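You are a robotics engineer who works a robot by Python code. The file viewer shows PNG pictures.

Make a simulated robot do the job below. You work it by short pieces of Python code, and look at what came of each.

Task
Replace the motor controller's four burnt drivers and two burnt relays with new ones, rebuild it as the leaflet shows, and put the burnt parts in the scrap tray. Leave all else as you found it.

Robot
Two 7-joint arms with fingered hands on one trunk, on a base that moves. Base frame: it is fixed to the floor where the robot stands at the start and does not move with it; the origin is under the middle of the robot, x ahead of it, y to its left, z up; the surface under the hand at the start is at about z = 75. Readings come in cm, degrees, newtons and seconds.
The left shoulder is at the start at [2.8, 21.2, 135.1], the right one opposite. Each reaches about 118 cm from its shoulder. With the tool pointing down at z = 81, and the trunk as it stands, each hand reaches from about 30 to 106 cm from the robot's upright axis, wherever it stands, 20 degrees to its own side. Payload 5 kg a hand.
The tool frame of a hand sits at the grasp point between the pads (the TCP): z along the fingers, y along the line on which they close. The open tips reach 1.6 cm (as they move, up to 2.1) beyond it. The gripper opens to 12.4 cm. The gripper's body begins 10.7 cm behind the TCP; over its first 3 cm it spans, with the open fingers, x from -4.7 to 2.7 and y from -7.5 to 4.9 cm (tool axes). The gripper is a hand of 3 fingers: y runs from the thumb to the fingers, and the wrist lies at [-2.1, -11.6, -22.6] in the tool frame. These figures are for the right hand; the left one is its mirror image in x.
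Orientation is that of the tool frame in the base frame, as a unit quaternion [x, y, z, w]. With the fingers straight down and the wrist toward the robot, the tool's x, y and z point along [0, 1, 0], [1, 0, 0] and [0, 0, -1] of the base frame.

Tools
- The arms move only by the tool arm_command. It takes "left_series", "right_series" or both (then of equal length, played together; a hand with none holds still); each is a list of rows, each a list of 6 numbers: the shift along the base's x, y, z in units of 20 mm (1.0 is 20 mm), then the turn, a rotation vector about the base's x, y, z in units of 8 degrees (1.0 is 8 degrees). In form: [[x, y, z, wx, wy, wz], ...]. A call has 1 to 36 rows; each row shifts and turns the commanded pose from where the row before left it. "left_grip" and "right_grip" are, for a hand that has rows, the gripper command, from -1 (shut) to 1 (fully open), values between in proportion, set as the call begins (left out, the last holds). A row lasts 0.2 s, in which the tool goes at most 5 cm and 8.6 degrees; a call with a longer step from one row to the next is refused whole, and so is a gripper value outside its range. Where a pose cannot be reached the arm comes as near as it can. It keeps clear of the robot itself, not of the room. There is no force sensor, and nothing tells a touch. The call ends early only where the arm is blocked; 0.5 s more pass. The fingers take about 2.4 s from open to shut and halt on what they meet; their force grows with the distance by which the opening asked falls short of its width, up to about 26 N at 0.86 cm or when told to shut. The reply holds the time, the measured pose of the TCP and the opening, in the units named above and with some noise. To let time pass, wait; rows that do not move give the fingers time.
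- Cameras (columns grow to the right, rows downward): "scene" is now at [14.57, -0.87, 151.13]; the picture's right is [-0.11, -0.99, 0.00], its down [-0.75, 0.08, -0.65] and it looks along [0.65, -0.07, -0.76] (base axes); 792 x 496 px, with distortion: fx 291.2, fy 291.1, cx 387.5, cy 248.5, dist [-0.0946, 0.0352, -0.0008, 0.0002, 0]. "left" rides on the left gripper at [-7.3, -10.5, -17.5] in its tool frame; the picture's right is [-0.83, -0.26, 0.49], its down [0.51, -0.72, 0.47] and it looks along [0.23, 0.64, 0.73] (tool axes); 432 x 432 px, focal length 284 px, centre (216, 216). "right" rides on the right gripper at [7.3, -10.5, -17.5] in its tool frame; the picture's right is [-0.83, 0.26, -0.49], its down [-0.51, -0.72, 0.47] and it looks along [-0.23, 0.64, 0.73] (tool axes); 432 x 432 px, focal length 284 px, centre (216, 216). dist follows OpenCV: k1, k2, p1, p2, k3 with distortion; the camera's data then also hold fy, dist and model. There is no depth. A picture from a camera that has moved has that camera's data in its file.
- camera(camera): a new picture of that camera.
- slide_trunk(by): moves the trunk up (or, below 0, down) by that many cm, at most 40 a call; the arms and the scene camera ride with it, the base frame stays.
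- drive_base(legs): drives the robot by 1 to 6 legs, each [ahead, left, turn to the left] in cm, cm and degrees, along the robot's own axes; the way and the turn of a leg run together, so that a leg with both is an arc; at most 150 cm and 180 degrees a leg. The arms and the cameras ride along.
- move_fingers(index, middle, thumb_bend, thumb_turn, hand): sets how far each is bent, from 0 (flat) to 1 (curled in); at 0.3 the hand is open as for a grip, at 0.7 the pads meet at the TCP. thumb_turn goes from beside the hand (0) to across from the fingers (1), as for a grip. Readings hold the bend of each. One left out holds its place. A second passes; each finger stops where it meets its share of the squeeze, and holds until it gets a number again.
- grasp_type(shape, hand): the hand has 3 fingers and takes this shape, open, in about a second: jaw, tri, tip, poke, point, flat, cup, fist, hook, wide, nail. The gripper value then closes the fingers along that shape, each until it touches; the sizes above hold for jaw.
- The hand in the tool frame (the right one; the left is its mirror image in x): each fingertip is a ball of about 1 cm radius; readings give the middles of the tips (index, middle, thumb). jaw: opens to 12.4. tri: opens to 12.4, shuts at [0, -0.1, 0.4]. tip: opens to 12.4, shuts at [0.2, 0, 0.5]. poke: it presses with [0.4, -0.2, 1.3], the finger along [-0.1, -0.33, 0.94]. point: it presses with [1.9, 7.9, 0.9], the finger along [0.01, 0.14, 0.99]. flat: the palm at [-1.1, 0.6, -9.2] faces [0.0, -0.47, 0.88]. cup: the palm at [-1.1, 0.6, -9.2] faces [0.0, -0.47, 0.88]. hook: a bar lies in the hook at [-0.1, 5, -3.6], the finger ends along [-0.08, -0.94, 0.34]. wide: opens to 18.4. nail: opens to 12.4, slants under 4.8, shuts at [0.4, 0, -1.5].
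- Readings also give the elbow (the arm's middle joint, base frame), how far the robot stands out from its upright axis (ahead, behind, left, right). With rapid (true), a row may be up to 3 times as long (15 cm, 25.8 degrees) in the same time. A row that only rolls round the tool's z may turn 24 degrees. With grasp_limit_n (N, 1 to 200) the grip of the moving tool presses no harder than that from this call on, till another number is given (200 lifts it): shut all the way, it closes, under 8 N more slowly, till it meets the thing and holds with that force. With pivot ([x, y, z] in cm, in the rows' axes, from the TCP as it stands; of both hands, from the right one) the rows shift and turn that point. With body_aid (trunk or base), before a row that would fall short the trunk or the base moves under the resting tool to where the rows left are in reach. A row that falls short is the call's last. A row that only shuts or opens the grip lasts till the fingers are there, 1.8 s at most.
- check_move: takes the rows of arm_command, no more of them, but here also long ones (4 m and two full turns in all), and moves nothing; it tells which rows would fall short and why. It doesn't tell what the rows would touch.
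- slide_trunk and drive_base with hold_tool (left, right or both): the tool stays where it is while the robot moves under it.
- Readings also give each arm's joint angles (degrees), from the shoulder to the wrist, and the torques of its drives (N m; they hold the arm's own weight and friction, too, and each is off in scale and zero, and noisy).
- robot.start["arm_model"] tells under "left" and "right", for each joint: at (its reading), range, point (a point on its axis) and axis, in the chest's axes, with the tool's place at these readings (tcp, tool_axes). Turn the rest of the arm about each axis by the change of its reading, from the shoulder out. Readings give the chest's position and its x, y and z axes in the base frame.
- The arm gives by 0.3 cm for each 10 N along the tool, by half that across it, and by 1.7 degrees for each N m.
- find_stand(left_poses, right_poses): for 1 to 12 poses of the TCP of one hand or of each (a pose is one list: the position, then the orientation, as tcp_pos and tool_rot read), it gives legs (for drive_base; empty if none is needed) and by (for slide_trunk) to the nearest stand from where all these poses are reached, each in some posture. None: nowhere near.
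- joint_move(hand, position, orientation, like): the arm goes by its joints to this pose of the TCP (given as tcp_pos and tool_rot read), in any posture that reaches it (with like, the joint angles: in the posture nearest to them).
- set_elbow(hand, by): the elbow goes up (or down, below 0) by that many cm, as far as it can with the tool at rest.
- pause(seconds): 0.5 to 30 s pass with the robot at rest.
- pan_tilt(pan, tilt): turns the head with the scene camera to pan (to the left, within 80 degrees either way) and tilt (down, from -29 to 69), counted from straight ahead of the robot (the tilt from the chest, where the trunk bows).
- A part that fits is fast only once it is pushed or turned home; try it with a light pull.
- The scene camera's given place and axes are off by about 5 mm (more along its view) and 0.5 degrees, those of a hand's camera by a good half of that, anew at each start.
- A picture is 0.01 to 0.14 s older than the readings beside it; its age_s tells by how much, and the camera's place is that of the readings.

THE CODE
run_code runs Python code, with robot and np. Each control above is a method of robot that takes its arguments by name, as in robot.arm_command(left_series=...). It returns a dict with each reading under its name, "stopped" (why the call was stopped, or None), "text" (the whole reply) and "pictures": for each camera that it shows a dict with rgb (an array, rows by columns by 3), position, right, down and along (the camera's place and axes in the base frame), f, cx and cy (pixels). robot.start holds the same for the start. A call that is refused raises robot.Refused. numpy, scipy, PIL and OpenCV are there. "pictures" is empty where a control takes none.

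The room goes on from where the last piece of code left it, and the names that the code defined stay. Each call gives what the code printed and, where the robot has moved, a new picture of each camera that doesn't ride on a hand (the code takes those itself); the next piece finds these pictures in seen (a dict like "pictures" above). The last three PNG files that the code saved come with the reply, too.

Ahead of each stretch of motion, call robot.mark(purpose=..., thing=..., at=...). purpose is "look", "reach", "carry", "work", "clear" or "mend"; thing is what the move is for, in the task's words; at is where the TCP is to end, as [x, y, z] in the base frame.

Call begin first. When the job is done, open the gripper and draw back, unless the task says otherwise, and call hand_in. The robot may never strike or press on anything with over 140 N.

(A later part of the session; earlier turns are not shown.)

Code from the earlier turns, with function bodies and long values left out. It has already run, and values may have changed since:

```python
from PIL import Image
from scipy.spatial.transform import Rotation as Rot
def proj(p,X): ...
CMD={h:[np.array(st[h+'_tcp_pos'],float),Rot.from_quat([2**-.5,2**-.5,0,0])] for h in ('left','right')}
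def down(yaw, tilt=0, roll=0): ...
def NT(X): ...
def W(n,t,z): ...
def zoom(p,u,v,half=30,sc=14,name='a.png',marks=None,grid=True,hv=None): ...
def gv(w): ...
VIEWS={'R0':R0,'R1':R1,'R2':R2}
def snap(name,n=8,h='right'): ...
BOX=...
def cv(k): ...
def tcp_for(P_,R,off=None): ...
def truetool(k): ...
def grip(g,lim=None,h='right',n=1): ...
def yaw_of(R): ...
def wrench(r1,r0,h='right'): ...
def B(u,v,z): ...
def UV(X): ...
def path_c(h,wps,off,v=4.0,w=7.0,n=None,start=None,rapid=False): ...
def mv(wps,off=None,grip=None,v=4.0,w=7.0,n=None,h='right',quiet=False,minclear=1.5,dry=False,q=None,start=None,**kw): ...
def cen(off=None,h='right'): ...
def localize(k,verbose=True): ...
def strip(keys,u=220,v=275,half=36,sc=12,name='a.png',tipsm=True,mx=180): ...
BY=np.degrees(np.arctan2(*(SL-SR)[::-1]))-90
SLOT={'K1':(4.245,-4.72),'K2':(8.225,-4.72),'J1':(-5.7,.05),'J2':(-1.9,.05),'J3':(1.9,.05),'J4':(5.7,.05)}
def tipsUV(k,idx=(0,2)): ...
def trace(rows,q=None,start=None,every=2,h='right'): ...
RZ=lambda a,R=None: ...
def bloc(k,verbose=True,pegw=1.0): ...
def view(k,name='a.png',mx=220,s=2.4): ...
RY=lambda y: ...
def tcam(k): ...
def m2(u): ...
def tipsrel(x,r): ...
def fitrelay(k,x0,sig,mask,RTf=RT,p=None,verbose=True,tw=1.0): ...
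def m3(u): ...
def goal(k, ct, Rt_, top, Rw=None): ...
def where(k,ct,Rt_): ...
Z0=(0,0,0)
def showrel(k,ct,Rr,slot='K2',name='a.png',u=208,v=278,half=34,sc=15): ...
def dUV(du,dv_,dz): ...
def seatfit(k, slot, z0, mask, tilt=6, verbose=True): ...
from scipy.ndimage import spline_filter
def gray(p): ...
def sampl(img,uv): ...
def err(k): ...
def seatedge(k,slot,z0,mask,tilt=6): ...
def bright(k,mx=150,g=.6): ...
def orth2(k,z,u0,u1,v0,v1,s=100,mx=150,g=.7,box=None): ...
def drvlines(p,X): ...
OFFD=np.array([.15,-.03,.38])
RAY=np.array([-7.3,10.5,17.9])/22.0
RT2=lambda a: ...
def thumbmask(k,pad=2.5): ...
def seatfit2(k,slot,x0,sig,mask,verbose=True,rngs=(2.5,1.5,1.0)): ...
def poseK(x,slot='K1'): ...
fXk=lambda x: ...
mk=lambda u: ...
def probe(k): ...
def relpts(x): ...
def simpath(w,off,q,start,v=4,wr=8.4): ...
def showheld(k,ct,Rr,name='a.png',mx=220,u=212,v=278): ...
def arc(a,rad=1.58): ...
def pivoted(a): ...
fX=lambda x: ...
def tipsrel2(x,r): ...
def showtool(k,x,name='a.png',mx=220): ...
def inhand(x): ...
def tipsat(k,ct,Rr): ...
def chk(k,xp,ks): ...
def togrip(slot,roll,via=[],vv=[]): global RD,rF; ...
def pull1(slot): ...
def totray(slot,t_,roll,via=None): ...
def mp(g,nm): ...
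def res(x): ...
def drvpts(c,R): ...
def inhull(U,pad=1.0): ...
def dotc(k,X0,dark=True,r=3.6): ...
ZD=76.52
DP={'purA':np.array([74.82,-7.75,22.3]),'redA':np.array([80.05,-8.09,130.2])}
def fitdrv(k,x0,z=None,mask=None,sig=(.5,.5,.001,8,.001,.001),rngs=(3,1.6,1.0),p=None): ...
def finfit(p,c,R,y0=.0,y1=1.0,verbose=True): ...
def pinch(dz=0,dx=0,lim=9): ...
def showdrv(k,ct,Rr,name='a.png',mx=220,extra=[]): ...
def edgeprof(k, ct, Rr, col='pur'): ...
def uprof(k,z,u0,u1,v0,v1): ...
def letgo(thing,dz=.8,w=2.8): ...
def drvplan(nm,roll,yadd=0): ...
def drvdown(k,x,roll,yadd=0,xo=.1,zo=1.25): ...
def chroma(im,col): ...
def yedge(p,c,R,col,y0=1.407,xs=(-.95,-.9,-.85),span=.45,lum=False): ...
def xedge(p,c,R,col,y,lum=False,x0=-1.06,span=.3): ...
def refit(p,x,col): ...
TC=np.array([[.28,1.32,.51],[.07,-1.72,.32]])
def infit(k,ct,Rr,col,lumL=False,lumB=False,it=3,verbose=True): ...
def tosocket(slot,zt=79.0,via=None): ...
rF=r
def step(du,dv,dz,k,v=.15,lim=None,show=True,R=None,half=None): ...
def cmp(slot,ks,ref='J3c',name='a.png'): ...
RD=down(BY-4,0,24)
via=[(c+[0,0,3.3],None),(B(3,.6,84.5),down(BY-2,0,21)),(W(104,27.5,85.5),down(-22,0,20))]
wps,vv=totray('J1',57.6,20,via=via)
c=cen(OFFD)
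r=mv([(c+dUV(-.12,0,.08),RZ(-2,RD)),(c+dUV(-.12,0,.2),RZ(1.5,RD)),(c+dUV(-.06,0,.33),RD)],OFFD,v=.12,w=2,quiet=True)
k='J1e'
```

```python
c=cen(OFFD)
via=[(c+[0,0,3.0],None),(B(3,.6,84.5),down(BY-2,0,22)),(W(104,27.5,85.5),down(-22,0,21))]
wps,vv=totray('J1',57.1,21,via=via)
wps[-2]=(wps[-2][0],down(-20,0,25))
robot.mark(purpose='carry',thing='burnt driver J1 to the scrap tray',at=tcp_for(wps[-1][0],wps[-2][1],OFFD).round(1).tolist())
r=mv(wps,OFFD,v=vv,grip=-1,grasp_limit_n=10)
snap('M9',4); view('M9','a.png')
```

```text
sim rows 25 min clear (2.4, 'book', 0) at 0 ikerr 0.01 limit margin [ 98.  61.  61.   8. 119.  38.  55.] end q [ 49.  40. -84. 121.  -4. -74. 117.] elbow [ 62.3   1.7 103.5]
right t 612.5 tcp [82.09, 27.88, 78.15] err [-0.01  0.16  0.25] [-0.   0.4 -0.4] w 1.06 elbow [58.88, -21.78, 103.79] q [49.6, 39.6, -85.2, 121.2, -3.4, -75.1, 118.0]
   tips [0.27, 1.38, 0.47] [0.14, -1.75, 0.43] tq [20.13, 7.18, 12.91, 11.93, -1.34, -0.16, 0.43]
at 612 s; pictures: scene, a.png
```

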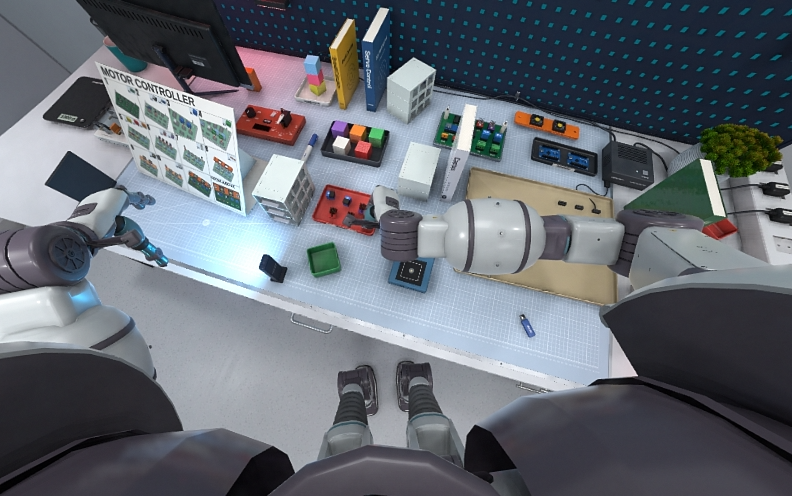

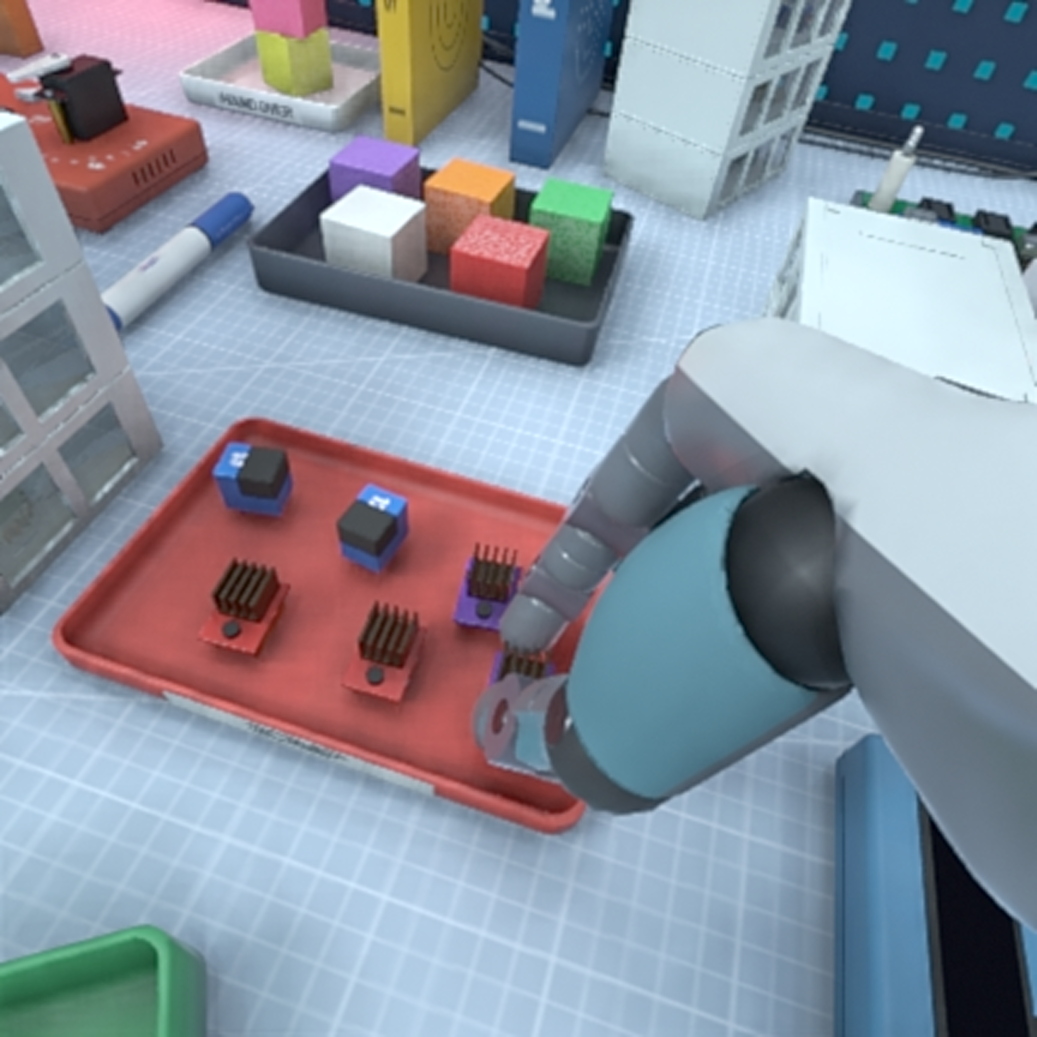

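```python
bA=BOX.pop('mredA',None)
roll=15
P,Rg,Ph=drvplan('redA',roll); c=cen(OFFD); print(NT(Ph),DP['redA'])
wps=[(c+[0,0,4],None),(W(66,47,85),down(-15,0,12)),(W(68,33,86),down(0,0,0)),(W(73,24,86),down(40,0,0)),(W(76,22,85),down(85,0,5)),(Ph+[0,0,1.5],Rg),(Ph,Rg)]
vv=[2.5,4.4,4.4,4.4,4.4,4.4,2]
rows,end=path_c('right',wps,OFFD,vv,8)
q=trace(rows)
mv([(P,Rg)],OFFD,dry=True,q=q,start=end)
```

```text
[77.8 21.8 81.1] [ 79.79541811  -7.95454597 130.08949907]
0 [65.4 56.8 79.2] -20 q [ 50  40 -85 123  -3 -76 118] elbow [ 63.    1.8 104.2] (5.5, 'cab1', 18) 0.0
2 [65.5 55.7 83. ] -19 q [ 53  41 -84 127   2 -81 113] elbow [ 64.4   1.6 105.9] (5.9, 'cab1', 21) 0.0
4 [66.1 46.6 85.4] -15 q [ 57  51 -85 134   8 -84 105] elbow [ 64.9  -4.7 111.2] (6.6, 'cab1', 21) 0.0
6 [67.  37.9 86.2] -6 q [ 59  63 -88 139  10 -76  95] elbow [ 62.6 -12.2 117.7] (5.1, 'book', 18) 0.0
8 [68.6 31.6 86.4] 4 q [ 61  73 -90 139  12 -64  82] elbow [ 59.6 -17.4 123.2] (4.6, 'book', 21) 0.0
10 [70.8 27.5 86.4] 19 q [ 64  81 -92 135  19 -44  64] elbow [ 56.2 -21.1 128. ] (5.7, 'book', 21) 0.0
12 [72.6 24.7 86.4] 34 q [ 69  85 -94 130  38 -30  35] elbow [ 54.4 -22.5 130.4] (7.2, 'book', 21) 0.0
14 [73.8 23.3 86.3] 48 q [ 74  85 -97 124  72 -26  -8] elbow [ 54.6 -22.4 130.9] (8.0, 'book', 21) 0.0
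16 [74.8 22.6 86. ] 63 q [ 76  83 -96 117 100 -32 -44] elbow [ 56.1 -21.4 130.3] (8.4, 'book', 21) 0.0
18 [75.8 22.2 85.6] 78 q [ 76  79 -94 111 112 -43 -65] elbow [ 58.3 -19.8 129.1] (8.7, 'book', 18) 0.0
20 [76.6 22.  85.1] 92 q [ 77  74 -94 105 116 -56 -77] elbow [ 61.2 -17.3 127.6] (8.5, 'book', 18) 0.0
22 [77.4 22.  84.5] 107 q [ 78  68 -94  99 116 -68 -86] elbow [ 64.4 -13.9 126.1] (8.2, 'book', 18) 0.0
24 [77.9 22.  83.4] 121 q [ 80  62 -95  94 115 -79 -94] elbow [ 67.3 -10.1 124.6] (7.9, 'book', 18) 0.0
26 [77.9 22.  81.4] 125 q [ 79  60 -96  91 114 -80 -97] elbow [ 68.2  -8.6 123.5] (7.8, 'book', 17) 0.0
sim rows 1 min clear (6.5, 'book', 17) at 0 ikerr 0.0 limit margin [93. 81. 50. 54. 51. 38. 75.] end q [ 77.  58. -97.  90. 113. -77. -97.] elbow [ 68.5  -7.3 121.9]
at 612 s; pictures: none, as the robot has not moved
```

```python
robot.mark(purpose='clear',thing='burnt driver J1 in the scrap tray',at=CMD['right'][0].round(1).tolist())
r=grip(gv(2.4))
robot.mark(purpose='reach',thing='new red driver',at=tcp_for(P,Rg,OFFD).round(1).tolist())
wps=[(c+[0,0,4],None),(W(67,47,85),down(-15,0,12)),(W(69,33,85.5),down(2,0,0)),(W(73,24.5,86),down(40,0,0)),(W(76,22,85),down(85,0,5)),(Ph+[0,0,1.5],Rg),(Ph,Rg)]
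r=mv(wps,OFFD,v=vv,w=8)
snap('N1',12); localize('N1')
p=cv('N1'); x0=np.r_[DP['redA'][:2],ZD,DP['redA'][2],0,0]
X=drvpts(x0[:3],RY(x0[3])); uv=np.ravel(proj(p,x0[:3][None]))
pg=dict(p); pg['rgb']=(255*np.clip(p['rgbf']/200,0,1)**.8).astype(np.uint8)
zoom(pg,uv[0],uv[1]-5,34,14,'a.png',marks=drvlines(p,X)); view('N1','b.png')
```

```text
grip 614.2 2.24 [[0.27, 2.24, 0.63], [-1.31, -0.39, -5.84], [-0.01, -2.27, 0.38]] [82.08, 27.87, 78.17] None
sim rows 26 min clear (3.7, 'book', 21) at 7 ikerr 0.01 limit margin [90. 62. 49.  6. 47. 32. 55.] end q [ 79.  60. -97.  91. 114. -80. -97.] elbow [ 68.3  -8.5 123.7]
right t 619.9 tcp [80.4, -9.18, 81.5] err [-0.07  0.01  0.09] [-0.1 -0.2 -0.7] w 2.24 elbow [59.5, -34.06, 123.41] q [78.5, 60.4, -95.8, 91.8, 113.3, -79.9, -96.3]
   tips [0.27, 2.24, 0.63] [0.11, -2.31, 0.31] tq [26.65, 12.32, 16.05, 3.5, 1.36, -1.18, 0.27]
N1 pegs 0 rms None dv [0. 0. 0. 0. 0. 0.] true [80.49 -9.14 81.52] true-cmd [0.02 0.06 0.11] [-0.14 -0.13 -0.7 ]
zoom origin 177 248 scale 14
at 620 s; pictures: scene, a.png, b.png
```

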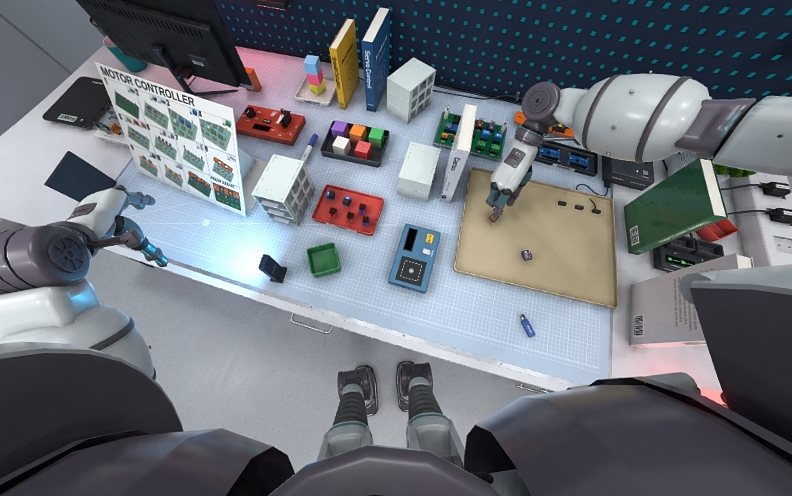

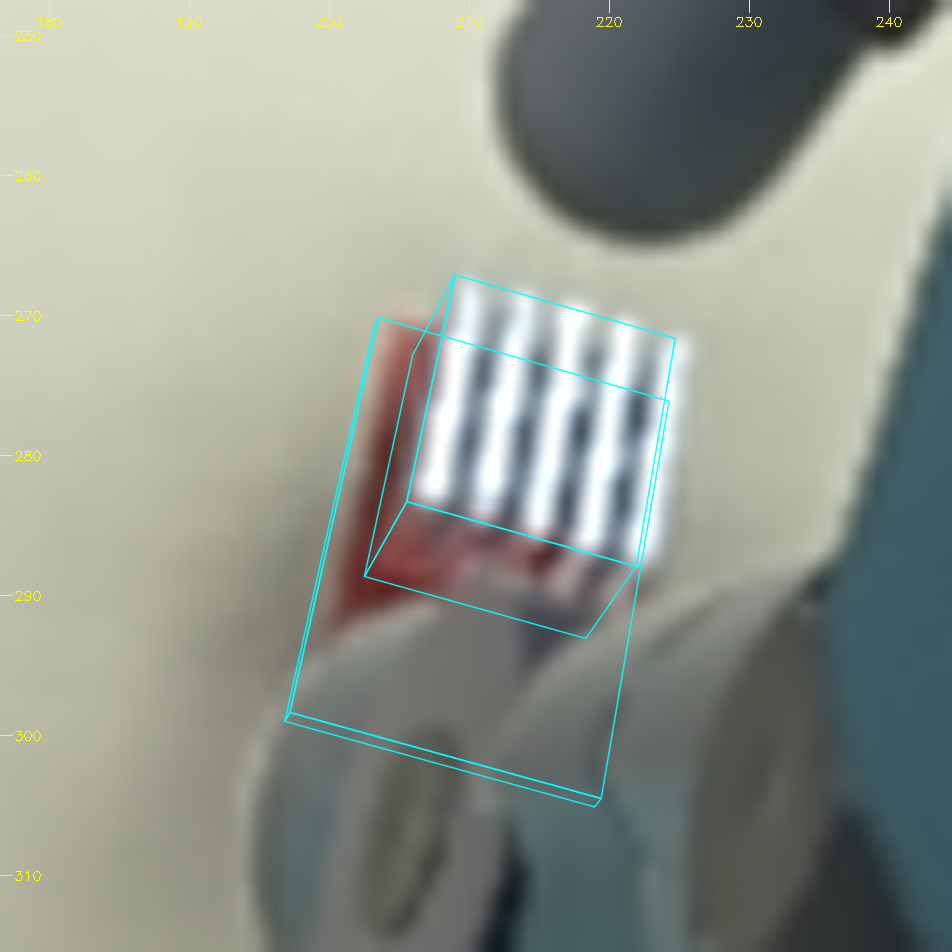

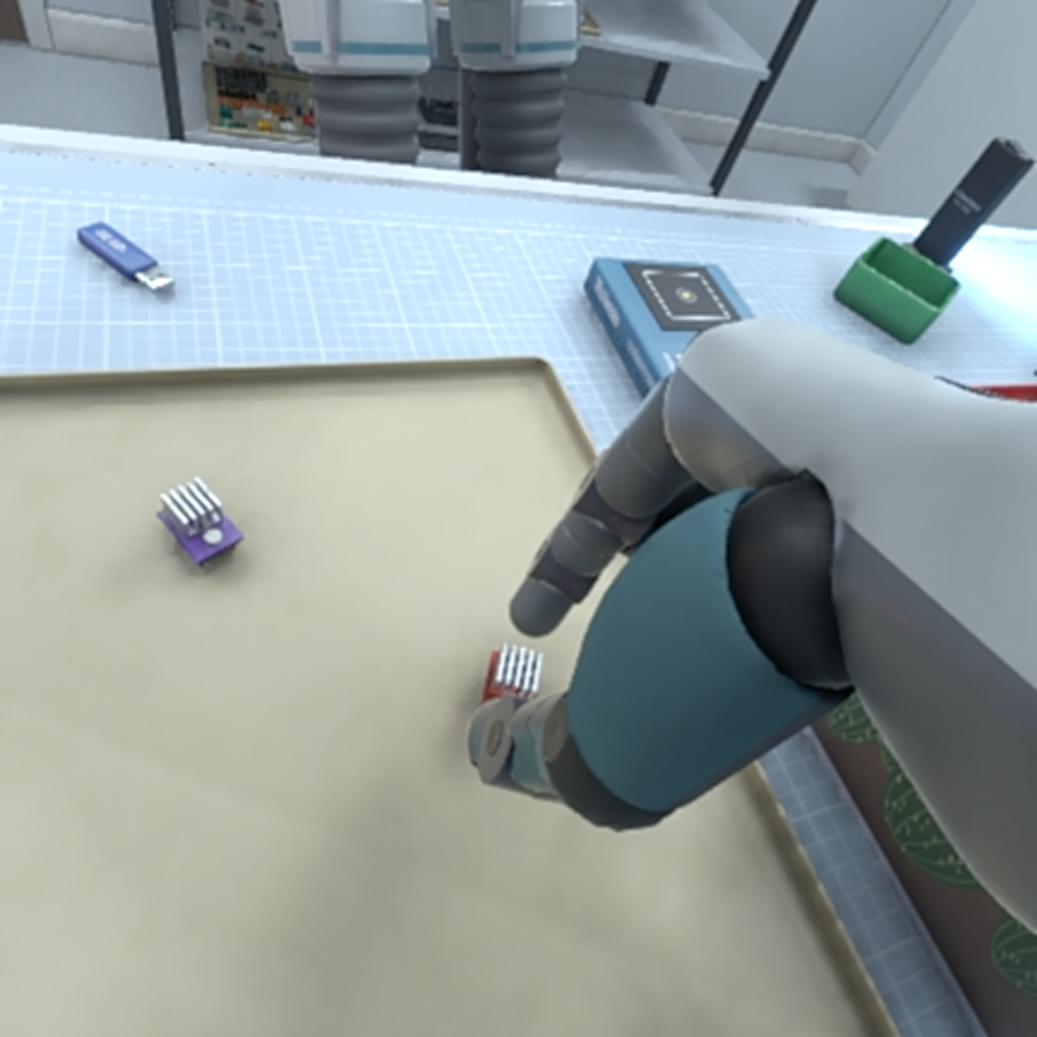

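```python
xA=refit(p,x0,'red')
xp,XP=fitdrv('N1',np.r_[DP['purB'][:2],ZD,DP['purB'][2],0,0]); u_=np.ravel(proj(p,xp[:3][None])); zp=zoom(p,u_[0],u_[1],30,10,None,marks=drvlines(p,XP))
r=drvdown('N1',xA,roll,xo=.06,zo=1.3); rF=r
snap('N2',12); localize('N2')
p=cv('N2'); pt,Rt=truetool('N2')
x=refit(p,xA,'red'); X=drvpts(x[:3],RY(x[3]))
print('closed tips in part',RY(x[3]).inv().apply(pt+Rt.apply(TC)-x[:3]).round(2))
Image.fromarray(np.hstack([zoom(p,213,284,30,10,None,marks=drvlines(p,X)),zp])).save('a.png')
```

```text
refit [ 79.85  -7.89  76.52 130.1    0.     0.  ] left edge [0.06, 0.08, 0.07]
fit [ 67.58 -14.05  76.52 185.1    0.     0.  ] sd [0.01 0.01 0.   0.41 0.   0.  ] n [55] rms px 0.35
zoom origin 53 188 scale 10
sim rows 6 min clear (6.4, 'book', 17) at 2 ikerr 0.01 limit margin [92. 81. 50. 52. 51. 35. 75.] end q [ 76.  58. -97.  90. 112. -78. -97.] elbow [ 68.5  -7.2 121.7]
right t 621.3 tcp [79.79, -7.34, 78.25] err [-0.01  0.1   0.21] [-0.2 -0.1 -0.5] w 2.39 elbow [60.75, -33.0, 122.2] q [76.9, 58.0, -97.3, 90.7, 112.5, -77.0, -96.5]
   tips [0.21, 2.37, 0.63] [-0.07, -2.43, 0.47] tq [26.72, 12.45, 16.16, 3.46, 1.32, -1.21, 0.28]
N2 pegs 0 rms None dv [0. 0. 0. 0. 0. 0.] true [79.89 -7.33 78.23] true-cmd [0.1 0.1 0.2] [-0.21 -0.14 -0.64]
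refit [ 79.9   -7.99  76.52 129.09   0.     0.  ] left edge [0.11, 0.11, 0.09]
closed tips in part [[ 0.11  1.86  1.28]
 [ 0.13 -1.19  1.43]]
zoom origin 183 254 scale 10
at 621 s; pictures: scene, a.png
```

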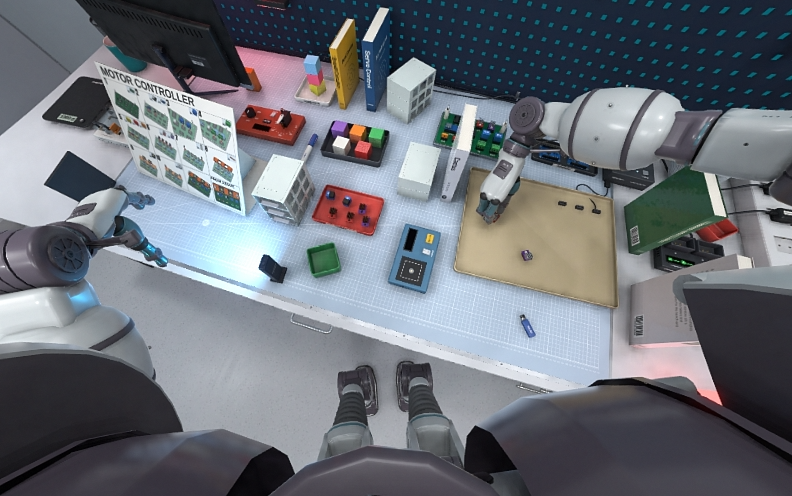

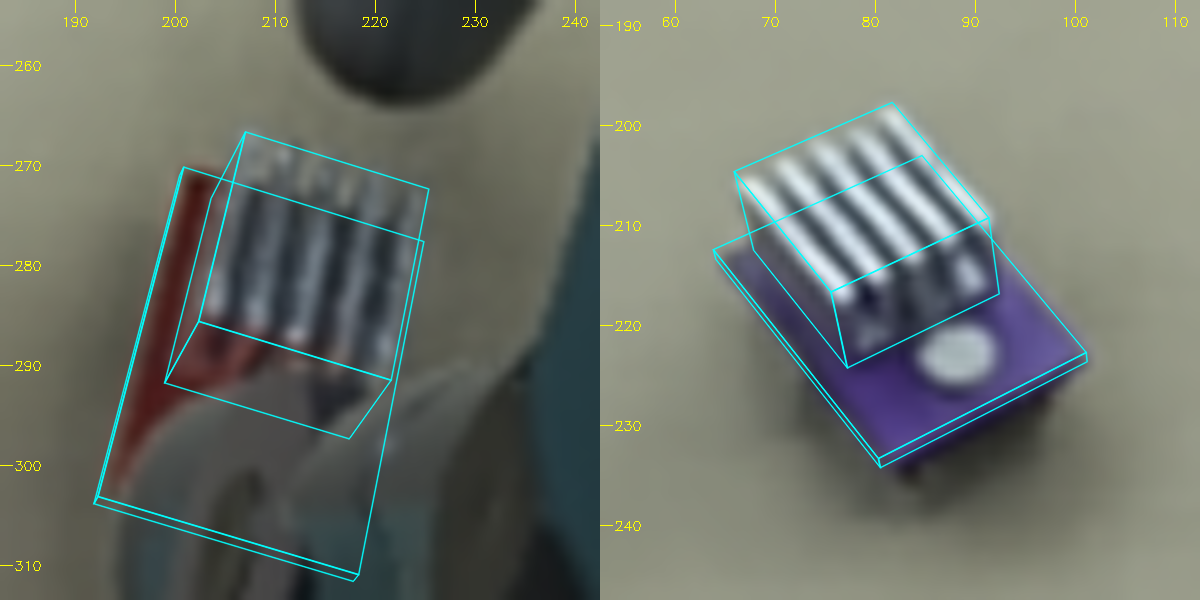

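```python
DP['purB']=np.array([67.57,-14.1,185.3])
xA2=x.copy()
r=pinch(dz=-.03,dx=0.03,lim=10)
snap('N3',12); localize('N3'); print(err('N3'),wrench(r,rF)[0])
def inhand(k,x,col,dzt=.12):
    # nominal tool pose: commanded height + usual error; x,y from the picture
    pt,Rt=truetool(k); pt=pt.copy(); pt[2]=VIEWS[k]['cmd'][0][2]+dzt
    ct=Rt.inv().apply(np.r_[x[:2],ZD]-pt); Rr=Rt.inv()*RY(x[3]); return ct,Rr
ctH,RrH=inhand('N2',xA2,'red'); pt,Rt=truetool('N2'); ctH=Rt.inv().apply(xA2[:3]-pt); ctH=ctH+RAY*((-.08-.03)/.85)
ctH,RrH=infit('N3',ctH,RrH,'red',lumL=True,lumB=True,it=4); print(ctH)
print(RrH.inv().apply(np.array(r['right_fingertips'])[[0,2]]-ctH).round(2))
showdrv('N3',ctH,RrH,'a.png',mx=170)
```

```text
623.0 1.11 [[0.29, 1.36, 0.51], [-1.18, -0.4, -6.71], [0.04, -1.69, 0.31]] None
N3 pegs 0 rms None dv [0. 0. 0. 0. 0. 0.] true [79.82 -7.49 78.3 ] true-cmd [ 0.05 -0.03  0.29] [-0.16 -0.19 -0.44]
[ 0.05141657 -0.03402097  0.29137318] [ 2.9  -0.66 -1.19  0.11  0.93  0.12]
   fins 0.027 0.8 edge [-0.3   0.11  0.11  0.1 ] yaw -9.3 dy 0.03
   fins -0.001 5.7 edge [-0.15 -0.2   0.11  0.02] yaw -6.8 dy -0.08
   fins 0.006 7.0 edge [-0.08 -0.27  0.11  0.  ] yaw -5.4 dy -0.03
   fins 0.004 7.3 edge [-0.06 -0.26  0.11 -0.01] yaw -4.6 dy -0.01
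[ 0.02019471 -0.68535838  1.66215319]
[[-0.16  2.05  1.17]
 [ 0.42 -0.96  1.32]]
zoom origin 183 254 scale 16
at 623 s; pictures: scene, a.png
```

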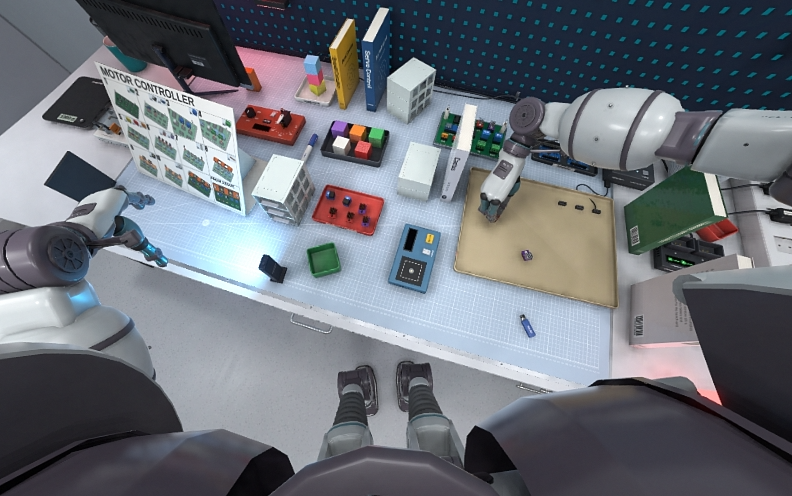

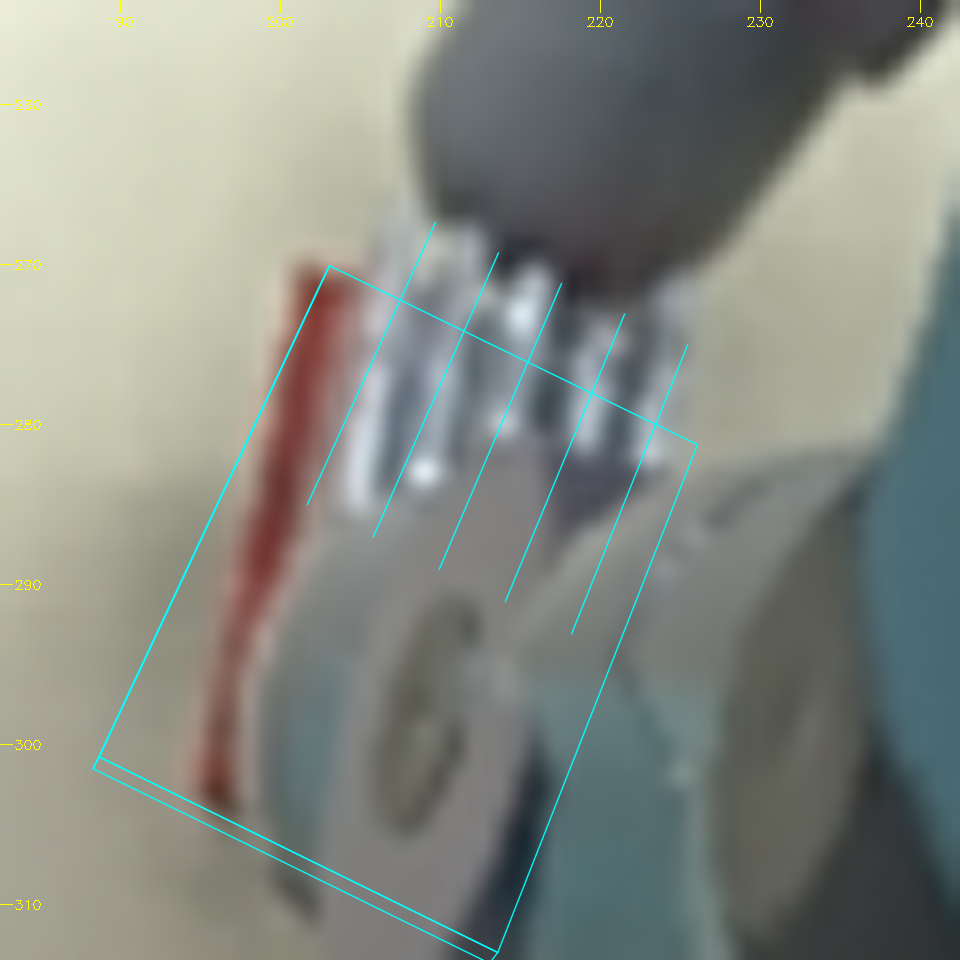

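```python
def xedge(p,c,R,col,y,lum=False,x0=-1.04,span=.25):
    g=spline_filter(p['rgbf'][...,1].astype(np.float64) if lum else chroma(p['rgbf'],col),3); xs=np.arange(x0-span,x0+span,.01)
    a=np.mean([sampl(g,proj(p,c+R.apply(np.stack([xs,0*xs+y+d,0*xs],1)))) for d in (-.15,-.07,0,.07,.15)],0)
    d=np.gradient(a)*(-1 if lum else 1); i=d.argmax(); return float(xs[i]-x0)
ct0=Rt.inv().apply(xA2[:3]-pt)+RAY*((-.08-.03)/.85); Rr0=Rt.inv()*RY(xA2[3]+4)
ct0=ct0+Rr0.apply([.06,0,0])
ctH,RrH=infit('N3',ct0,Rr0,'red',lumL=True,lumB=True,it=4); print(ctH)
print(RrH.inv().apply(np.array(r['right_fingertips'])[[0,2]]-ctH).round(2))
showdrv('N3',ctH,RrH,'a.png',mx=170)
Pe,Rg=tosocket('J2'); c=cen(OFFD); print(yaw_of(Rg)-BY)
wps=[(c+[0,0,4],None),(W(80,20,86),down(90,0,5)),(W(88,20,86.5),down(45,0,0)),(W(98,23,86),down(0,0,3)),(W(106,27,85),down(-24,0,12)),(B(.5,.6,83.3),Rg),(Pe+[0,0,1.5],Rg),(Pe,Rg)]
vv=[2,4.4,4.4,4.4,4.4,4,2,.8]
rows,end=path_c('right',wps,OFFD,vv,8)
q=trace(rows)
```

```text
fins 0.007 -2.6 edge [0.06 0.06 0.08 0.09] yaw -0.9 dy 0.09
   fins 0.005 -1.7 edge [0.09 0.09 0.08 0.07] yaw 0.6 dy -0.03
   fins -0.001 -1.4 edge [0.09 0.09 0.08 0.07] yaw 0.6 dy -0.0
   fins -0.0 -1.3 edge [0.1  0.09 0.08 0.06] yaw 1.0 dy -0.0
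[-0.08567497 -0.52810615  1.63305727]
[[ 0.15  1.89  1.17]
 [ 0.08 -1.17  1.32]]
zoom origin 183 254 scale 16
-6.344328069912397
0 [76.6 23.4 79.1] 125 q [ 77  58 -97  91 113 -78 -97] elbow [ 68.5  -7.6 122.4] (6.5, 'book', 17) 0.0
2 [76.7 23.3 82.5] 123 q [ 79  61 -96  95 114 -78 -93] elbow [ 67.7  -9.3 124. ] (6.7, 'book', 18) 0.0
4 [77.9 21.9 84.9] 107 q [ 79  68 -94  98 117 -69 -87] elbow [ 64.5 -13.8 126.2] (8.3, 'book', 18) 0.0
6 [79.9 20.2 86.3] 92 q [ 78  74 -92 101 119 -59 -82] elbow [ 61.2 -17.3 127.9] (10.4, 'book', 18) 0.0
8 [82.  19.6 86.6] 77 q [ 77  78 -92 103 118 -48 -71] elbow [ 59.3 -19.  129. ] (11.1, 'book', 21) 0.0
10 [85.  19.6 86.8] 61 q [ 78  79 -93 104 112 -38 -56] elbow [ 58.4 -19.8 129.6] (11.2, 'book', 21) 0.0
12 [88.1 20.  86.9] 45 q [ 79  80 -95 105  98 -29 -32] elbow [ 58.4 -19.9 129.9] (11.1, 'book', 21) 0.0
14 [91.2 20.6 86.8] 30 q [ 81  78 -96 105  78 -26   0] elbow [ 59.3 -19.1 129.6] (11.0, 'book', 21) 0.0
16 [94.6 21.6 86.6] 14 q [ 79  75 -94 104  58 -30  31] elbow [ 60.8 -17.7 128.4] (11.5, 'book', 18) 0.0
18 [98.5 23.  86.3] -2 q [ 77  71 -90 101  46 -37  54] elbow [ 62.9 -15.5 126.7] (10.0, 'book', 14) 0.0
20 [103.4  25.3  85.8] -16 q [ 75  66 -87  95  42 -41  71] elbow [ 65.3 -12.4 124.4] (7.0, 'book', 14) 0.0
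22 [108.3  29.8  84.7] -26 q [ 74  58 -84  87  40 -44  81] elbow [ 68.4  -7.4 121.7] (5.0, 'book', 14) 0.0
24 [109.6  35.6  82.6] -29 q [ 74  51 -83  82  37 -46  87] elbow [ 70.4  -2.6 119.1] (3.7, 'book', 0) 0.0
26 [109.6  36.   80.8] -29 q [ 73  50 -83  80  36 -45  87] elbow [ 70.4  -1.8 118.3] (2.6, 'book', 0) 0.0
27 [109.6  36.   80.5] -29 q [ 72  50 -84  80  35 -45  88] elbow [ 70.4  -1.7 118.1] (2.5, 'book', 0) 0.0
at 623 s; pictures: a.png
```

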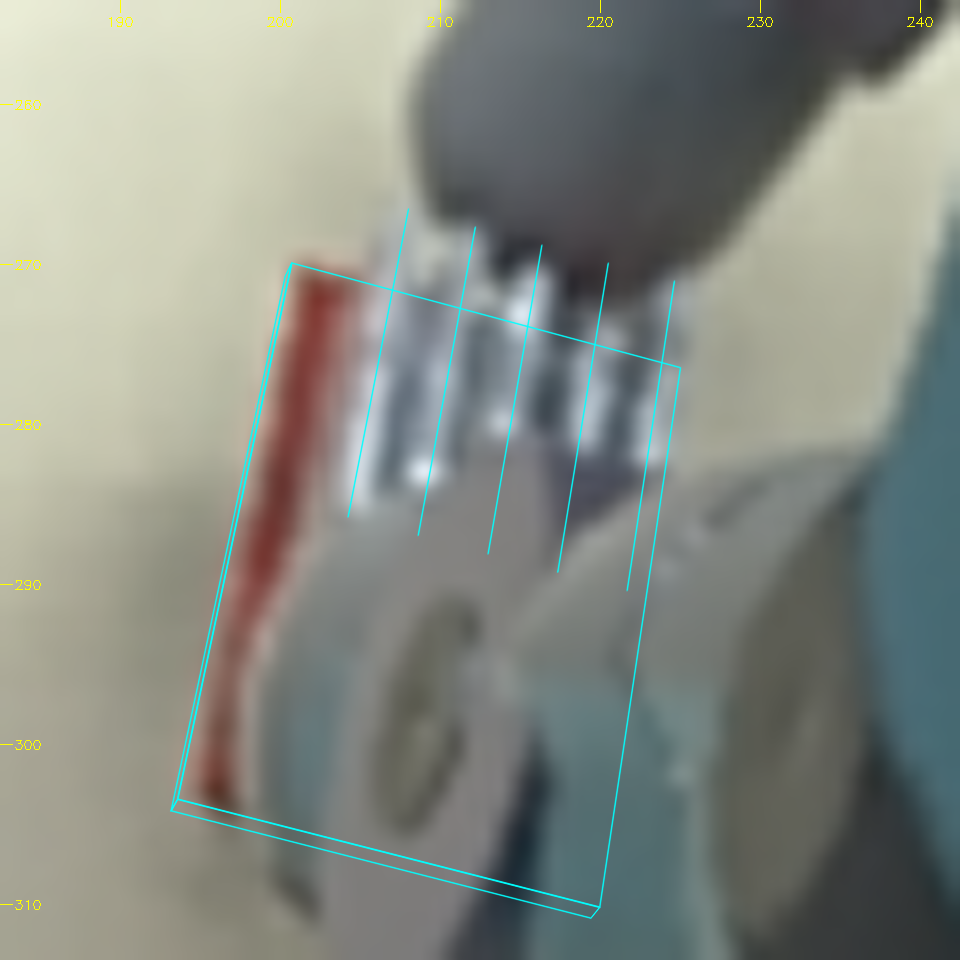

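```python
robot.mark(purpose='carry',thing='new red driver to socket J2',at=tcp_for(Pe,Rg,OFFD).round(1).tolist())
r=mv(wps,OFFD,v=vv,w=8); rF=r
snap('N4',12); bloc('N4'); where('N4',ctH,RrH)
ct2,Rr2=infit('N4',ctH,RrH,'red'); where('N4',ct2,Rr2)
showdrv('N4',ctH,RrH,'a.png',mx=200)
```

```text
sim rows 28 min clear (2.5, 'book', 0) at 27 ikerr 0.01 limit margin [89. 67. 50. 39. 45. 36. 75.] end q [ 72.  50. -84.  80.  35. -45.  88.] elbow [ 70.4  -1.7 118.1]
right t 629.0 tcp [115.08, -8.19, 80.58] err [0.   0.1  0.06] [ 0.2  0.1 -0.4] w 0.98 elbow [64.88, -28.28, 118.24] q [72.3, 49.6, -83.2, 79.9, 35.4, -45.3, 87.8]
   tips [0.29, 1.36, 0.51] [0.1, -1.67, 0.36] tq [32.6, 13.32, 18.35, 3.53, -0.73, 0.29, 0.37]
N4 labels 7 rms px 0.11 tcp uv [-1.52  0.54 80.68] true-cmd uvz [-0.06 -0.03  0.17] rot [ 0.18  0.28 -0.31]
   part at uvz [-1.92  0.04 79.09] rot about u,v,z [ 0. -0.  0.]
   fins -0.043 -1.2 edge [-0.17 -0.16 -0.12 -0.02] yaw -4.0 dy 0.12
   fins 0.001 1.9 edge [-0.04 -0.06 -0.04  0.02] yaw -1.7 dy -0.04
   fins 0.001 2.1 edge [-0.03 -0.05 -0.05  0.02] yaw -1.2 dy -0.01
   part at uvz [-2.    0.11 79.09] rot about u,v,z [ 0.  -0.  -3.5]
zoom origin 183 254 scale 16
at 629 s; pictures: scene, a.png
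```

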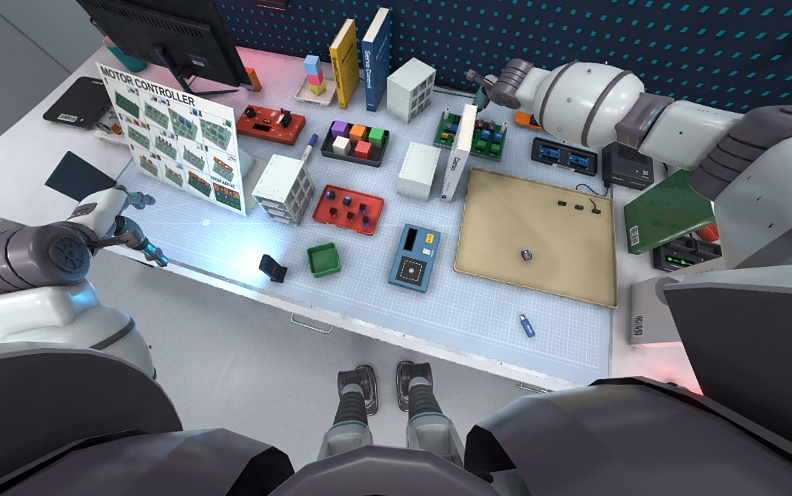

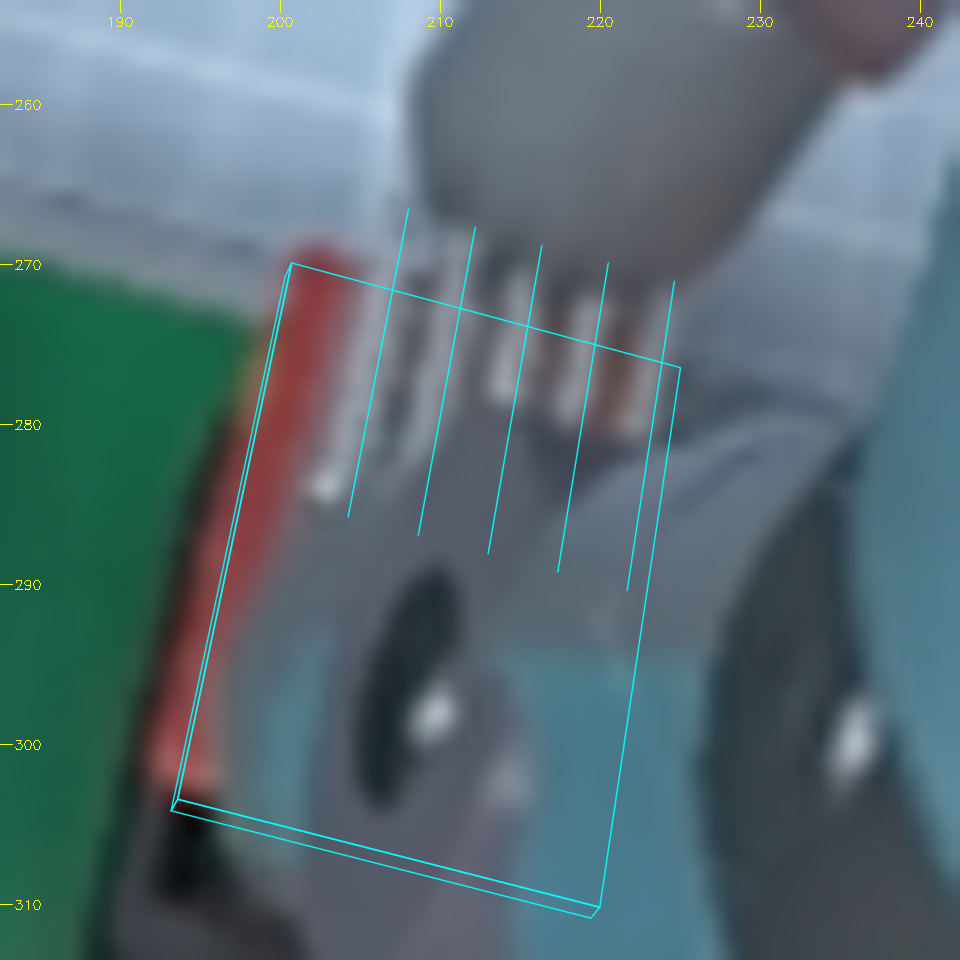

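```python
R2=RrH*Rot.from_euler('z',-2.5,degrees=True); piv=np.array([0,.55,0])
c2=ctH+RrH.apply(piv+[-.043,.075,0])-R2.apply(piv); c2=c2+R2.apply([-.01,0,0])
ctH,RrH=c2,R2; where('N4',ctH,RrH); finfit(tcam('N4'),ctH,RrH,.25,.85)
u0=SLOT['J2'][0]+.015
pg,Rg=goal('N4',ctH,RrH,B(u0,-.01,78.65)); print(UV(pg)-UV(CMD['right'][0]))
r=mv([(pg+[0,0,.2],Rg),(pg,Rg)],Z0,v=[.2,.2],w=2,quiet=True); rF=r
snap('N5',10); bloc('N5'); where('N5',ctH,RrH); finfit(tcam('N5'),ctH,RrH,.25,.85)
showdrv('N5',ctH,RrH,'a.png',mx=200)
```

```text
part at uvz [-2.    0.12 79.09] rot about u,v,z [ 0.  -0.  -2.5]
   fins: off 0.011 yaw 1.0 amp [9, 10]
[ 0.09385827 -0.10953664 -0.43761507]
N5 labels 7 rms px 0.07 tcp uv [-1.39  0.38 80.29] true-cmd uvz [-0.02 -0.07  0.21] rot [ 0.12  0.25 -0.48]
   part at uvz [-1.85 -0.05 78.69] rot about u,v,z [ 0.1 -0.  -0.2]
   fins: off 0.009 yaw 1.5 amp [10, 11]
zoom origin 183 254 scale 16
at 630 s; pictures: scene, a.png
```

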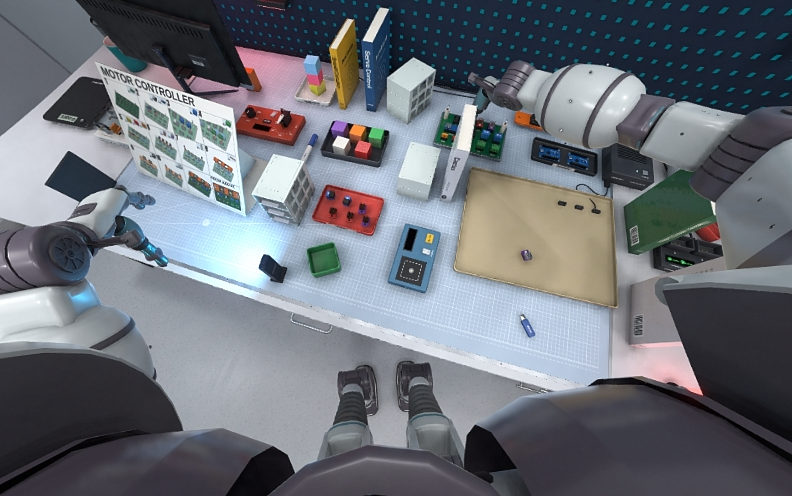

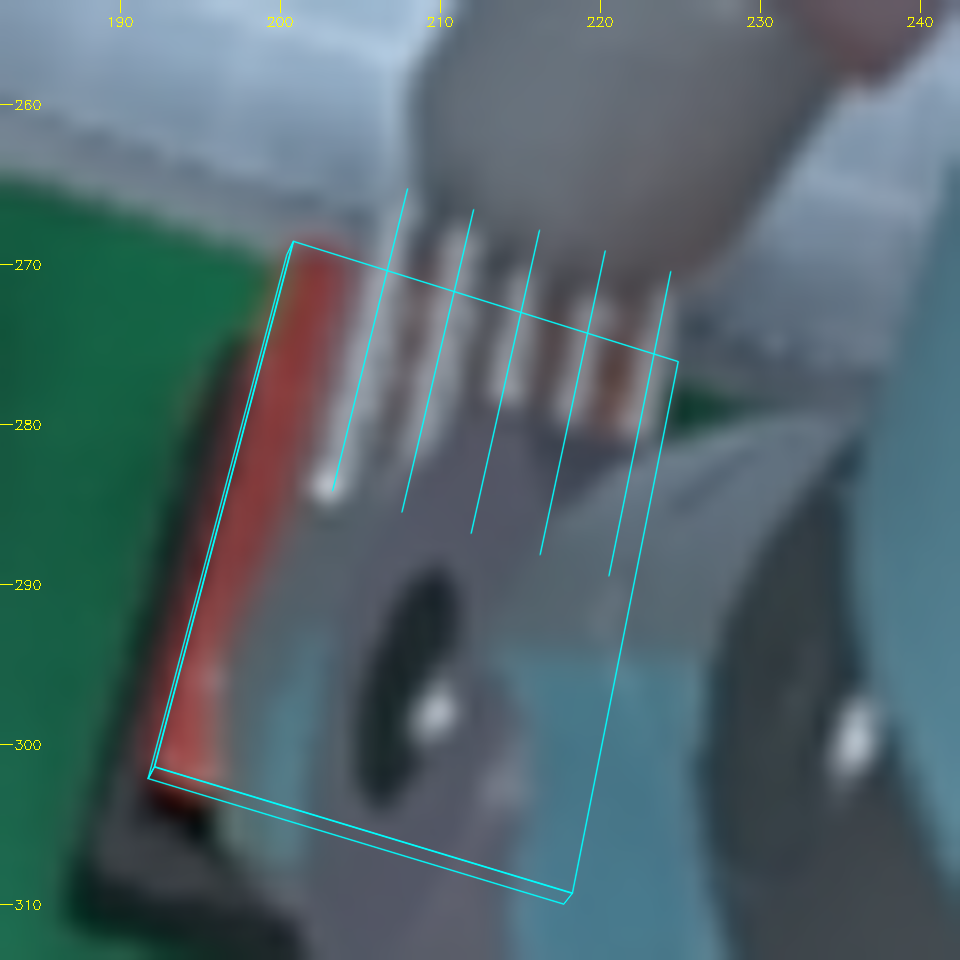

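```python
robot.mark(purpose='work',thing='push new red driver into socket J2',at=(CMD['right'][0]-[0,0,1.1]).round(1).tolist())
r=step(-.015,.01,-.6,'N6',v=.17,half=-.12)
```

```text
N6 labels 7 rms px 0.07 tcp uv [-1.44  0.39 79.98] true-cmd uvz [-0.05 -0.07  0.5 ] rot [ 0.23  0.13 -0.45]
   part at uvz [-1.9  -0.04 78.39] rot about u,v,z [ 0.1  0.1 -0.1]
   F [-0.46  0.16 -4.37  0.04 -0.15 -0.02] [0.29, 1.36, 0.51] [0.1, -1.67, 0.36] 1.01
   fins: off 0.014 yaw 1.5 amp [10, 12]
zoom origin 183 254 scale 16
at 631 s; pictures: scene, a.png
```

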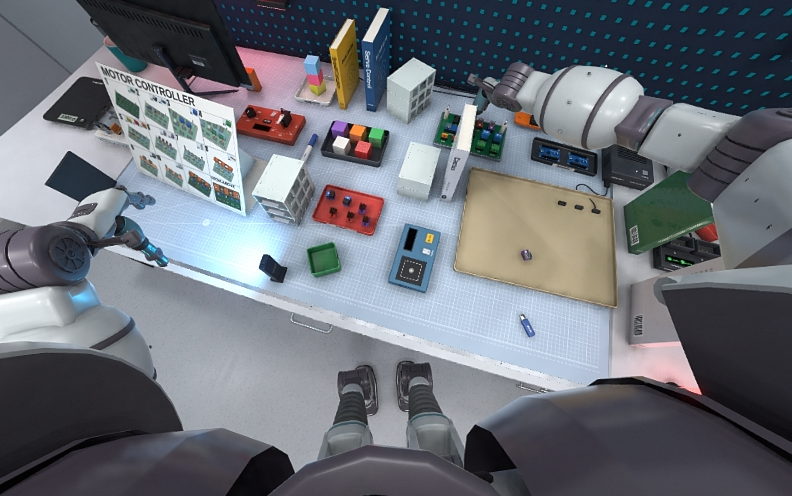

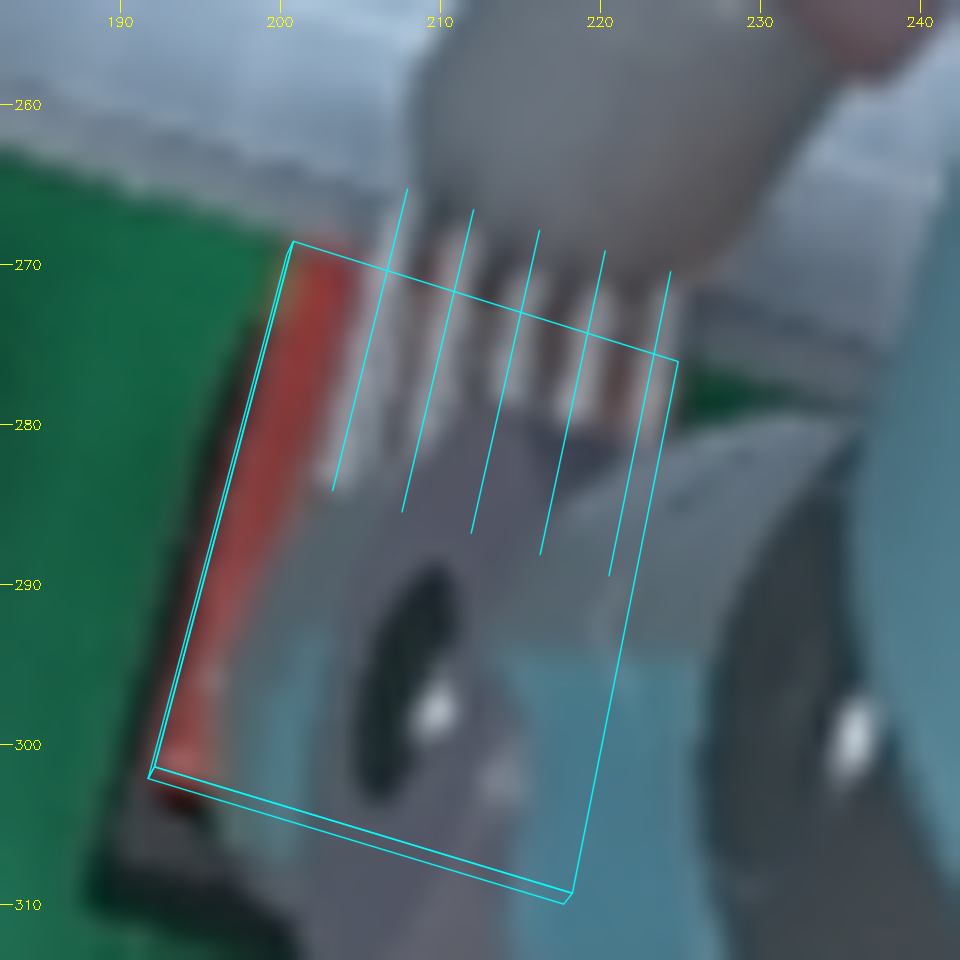

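```python
def ov(k,slot,z,zs=77.35):
    u=SLOT[slot][0]+.015
    a=orth2(k,z,u-1.72,u+1.48,-2.4,2.2,s=100,mx=140,box=[(u-1.025,u+1.025,-1.42,1.40)])
    b=orth2(k,zs,u-1.72,u+1.48,-2.4,2.2,s=100,mx=100,box=[(u-.87,u-.53,-1.23,1.21)])
    return np.vstack([a,b])
ims=[ov('N5','J2',78.69),ov('N6','J2',78.48),ov('M5','J3',78.38),ov('L9','J4',78.35)]
Image.fromarray(np.hstack(ims)).save('a.png')
```

```text
at 631 s; pictures: a.png
```

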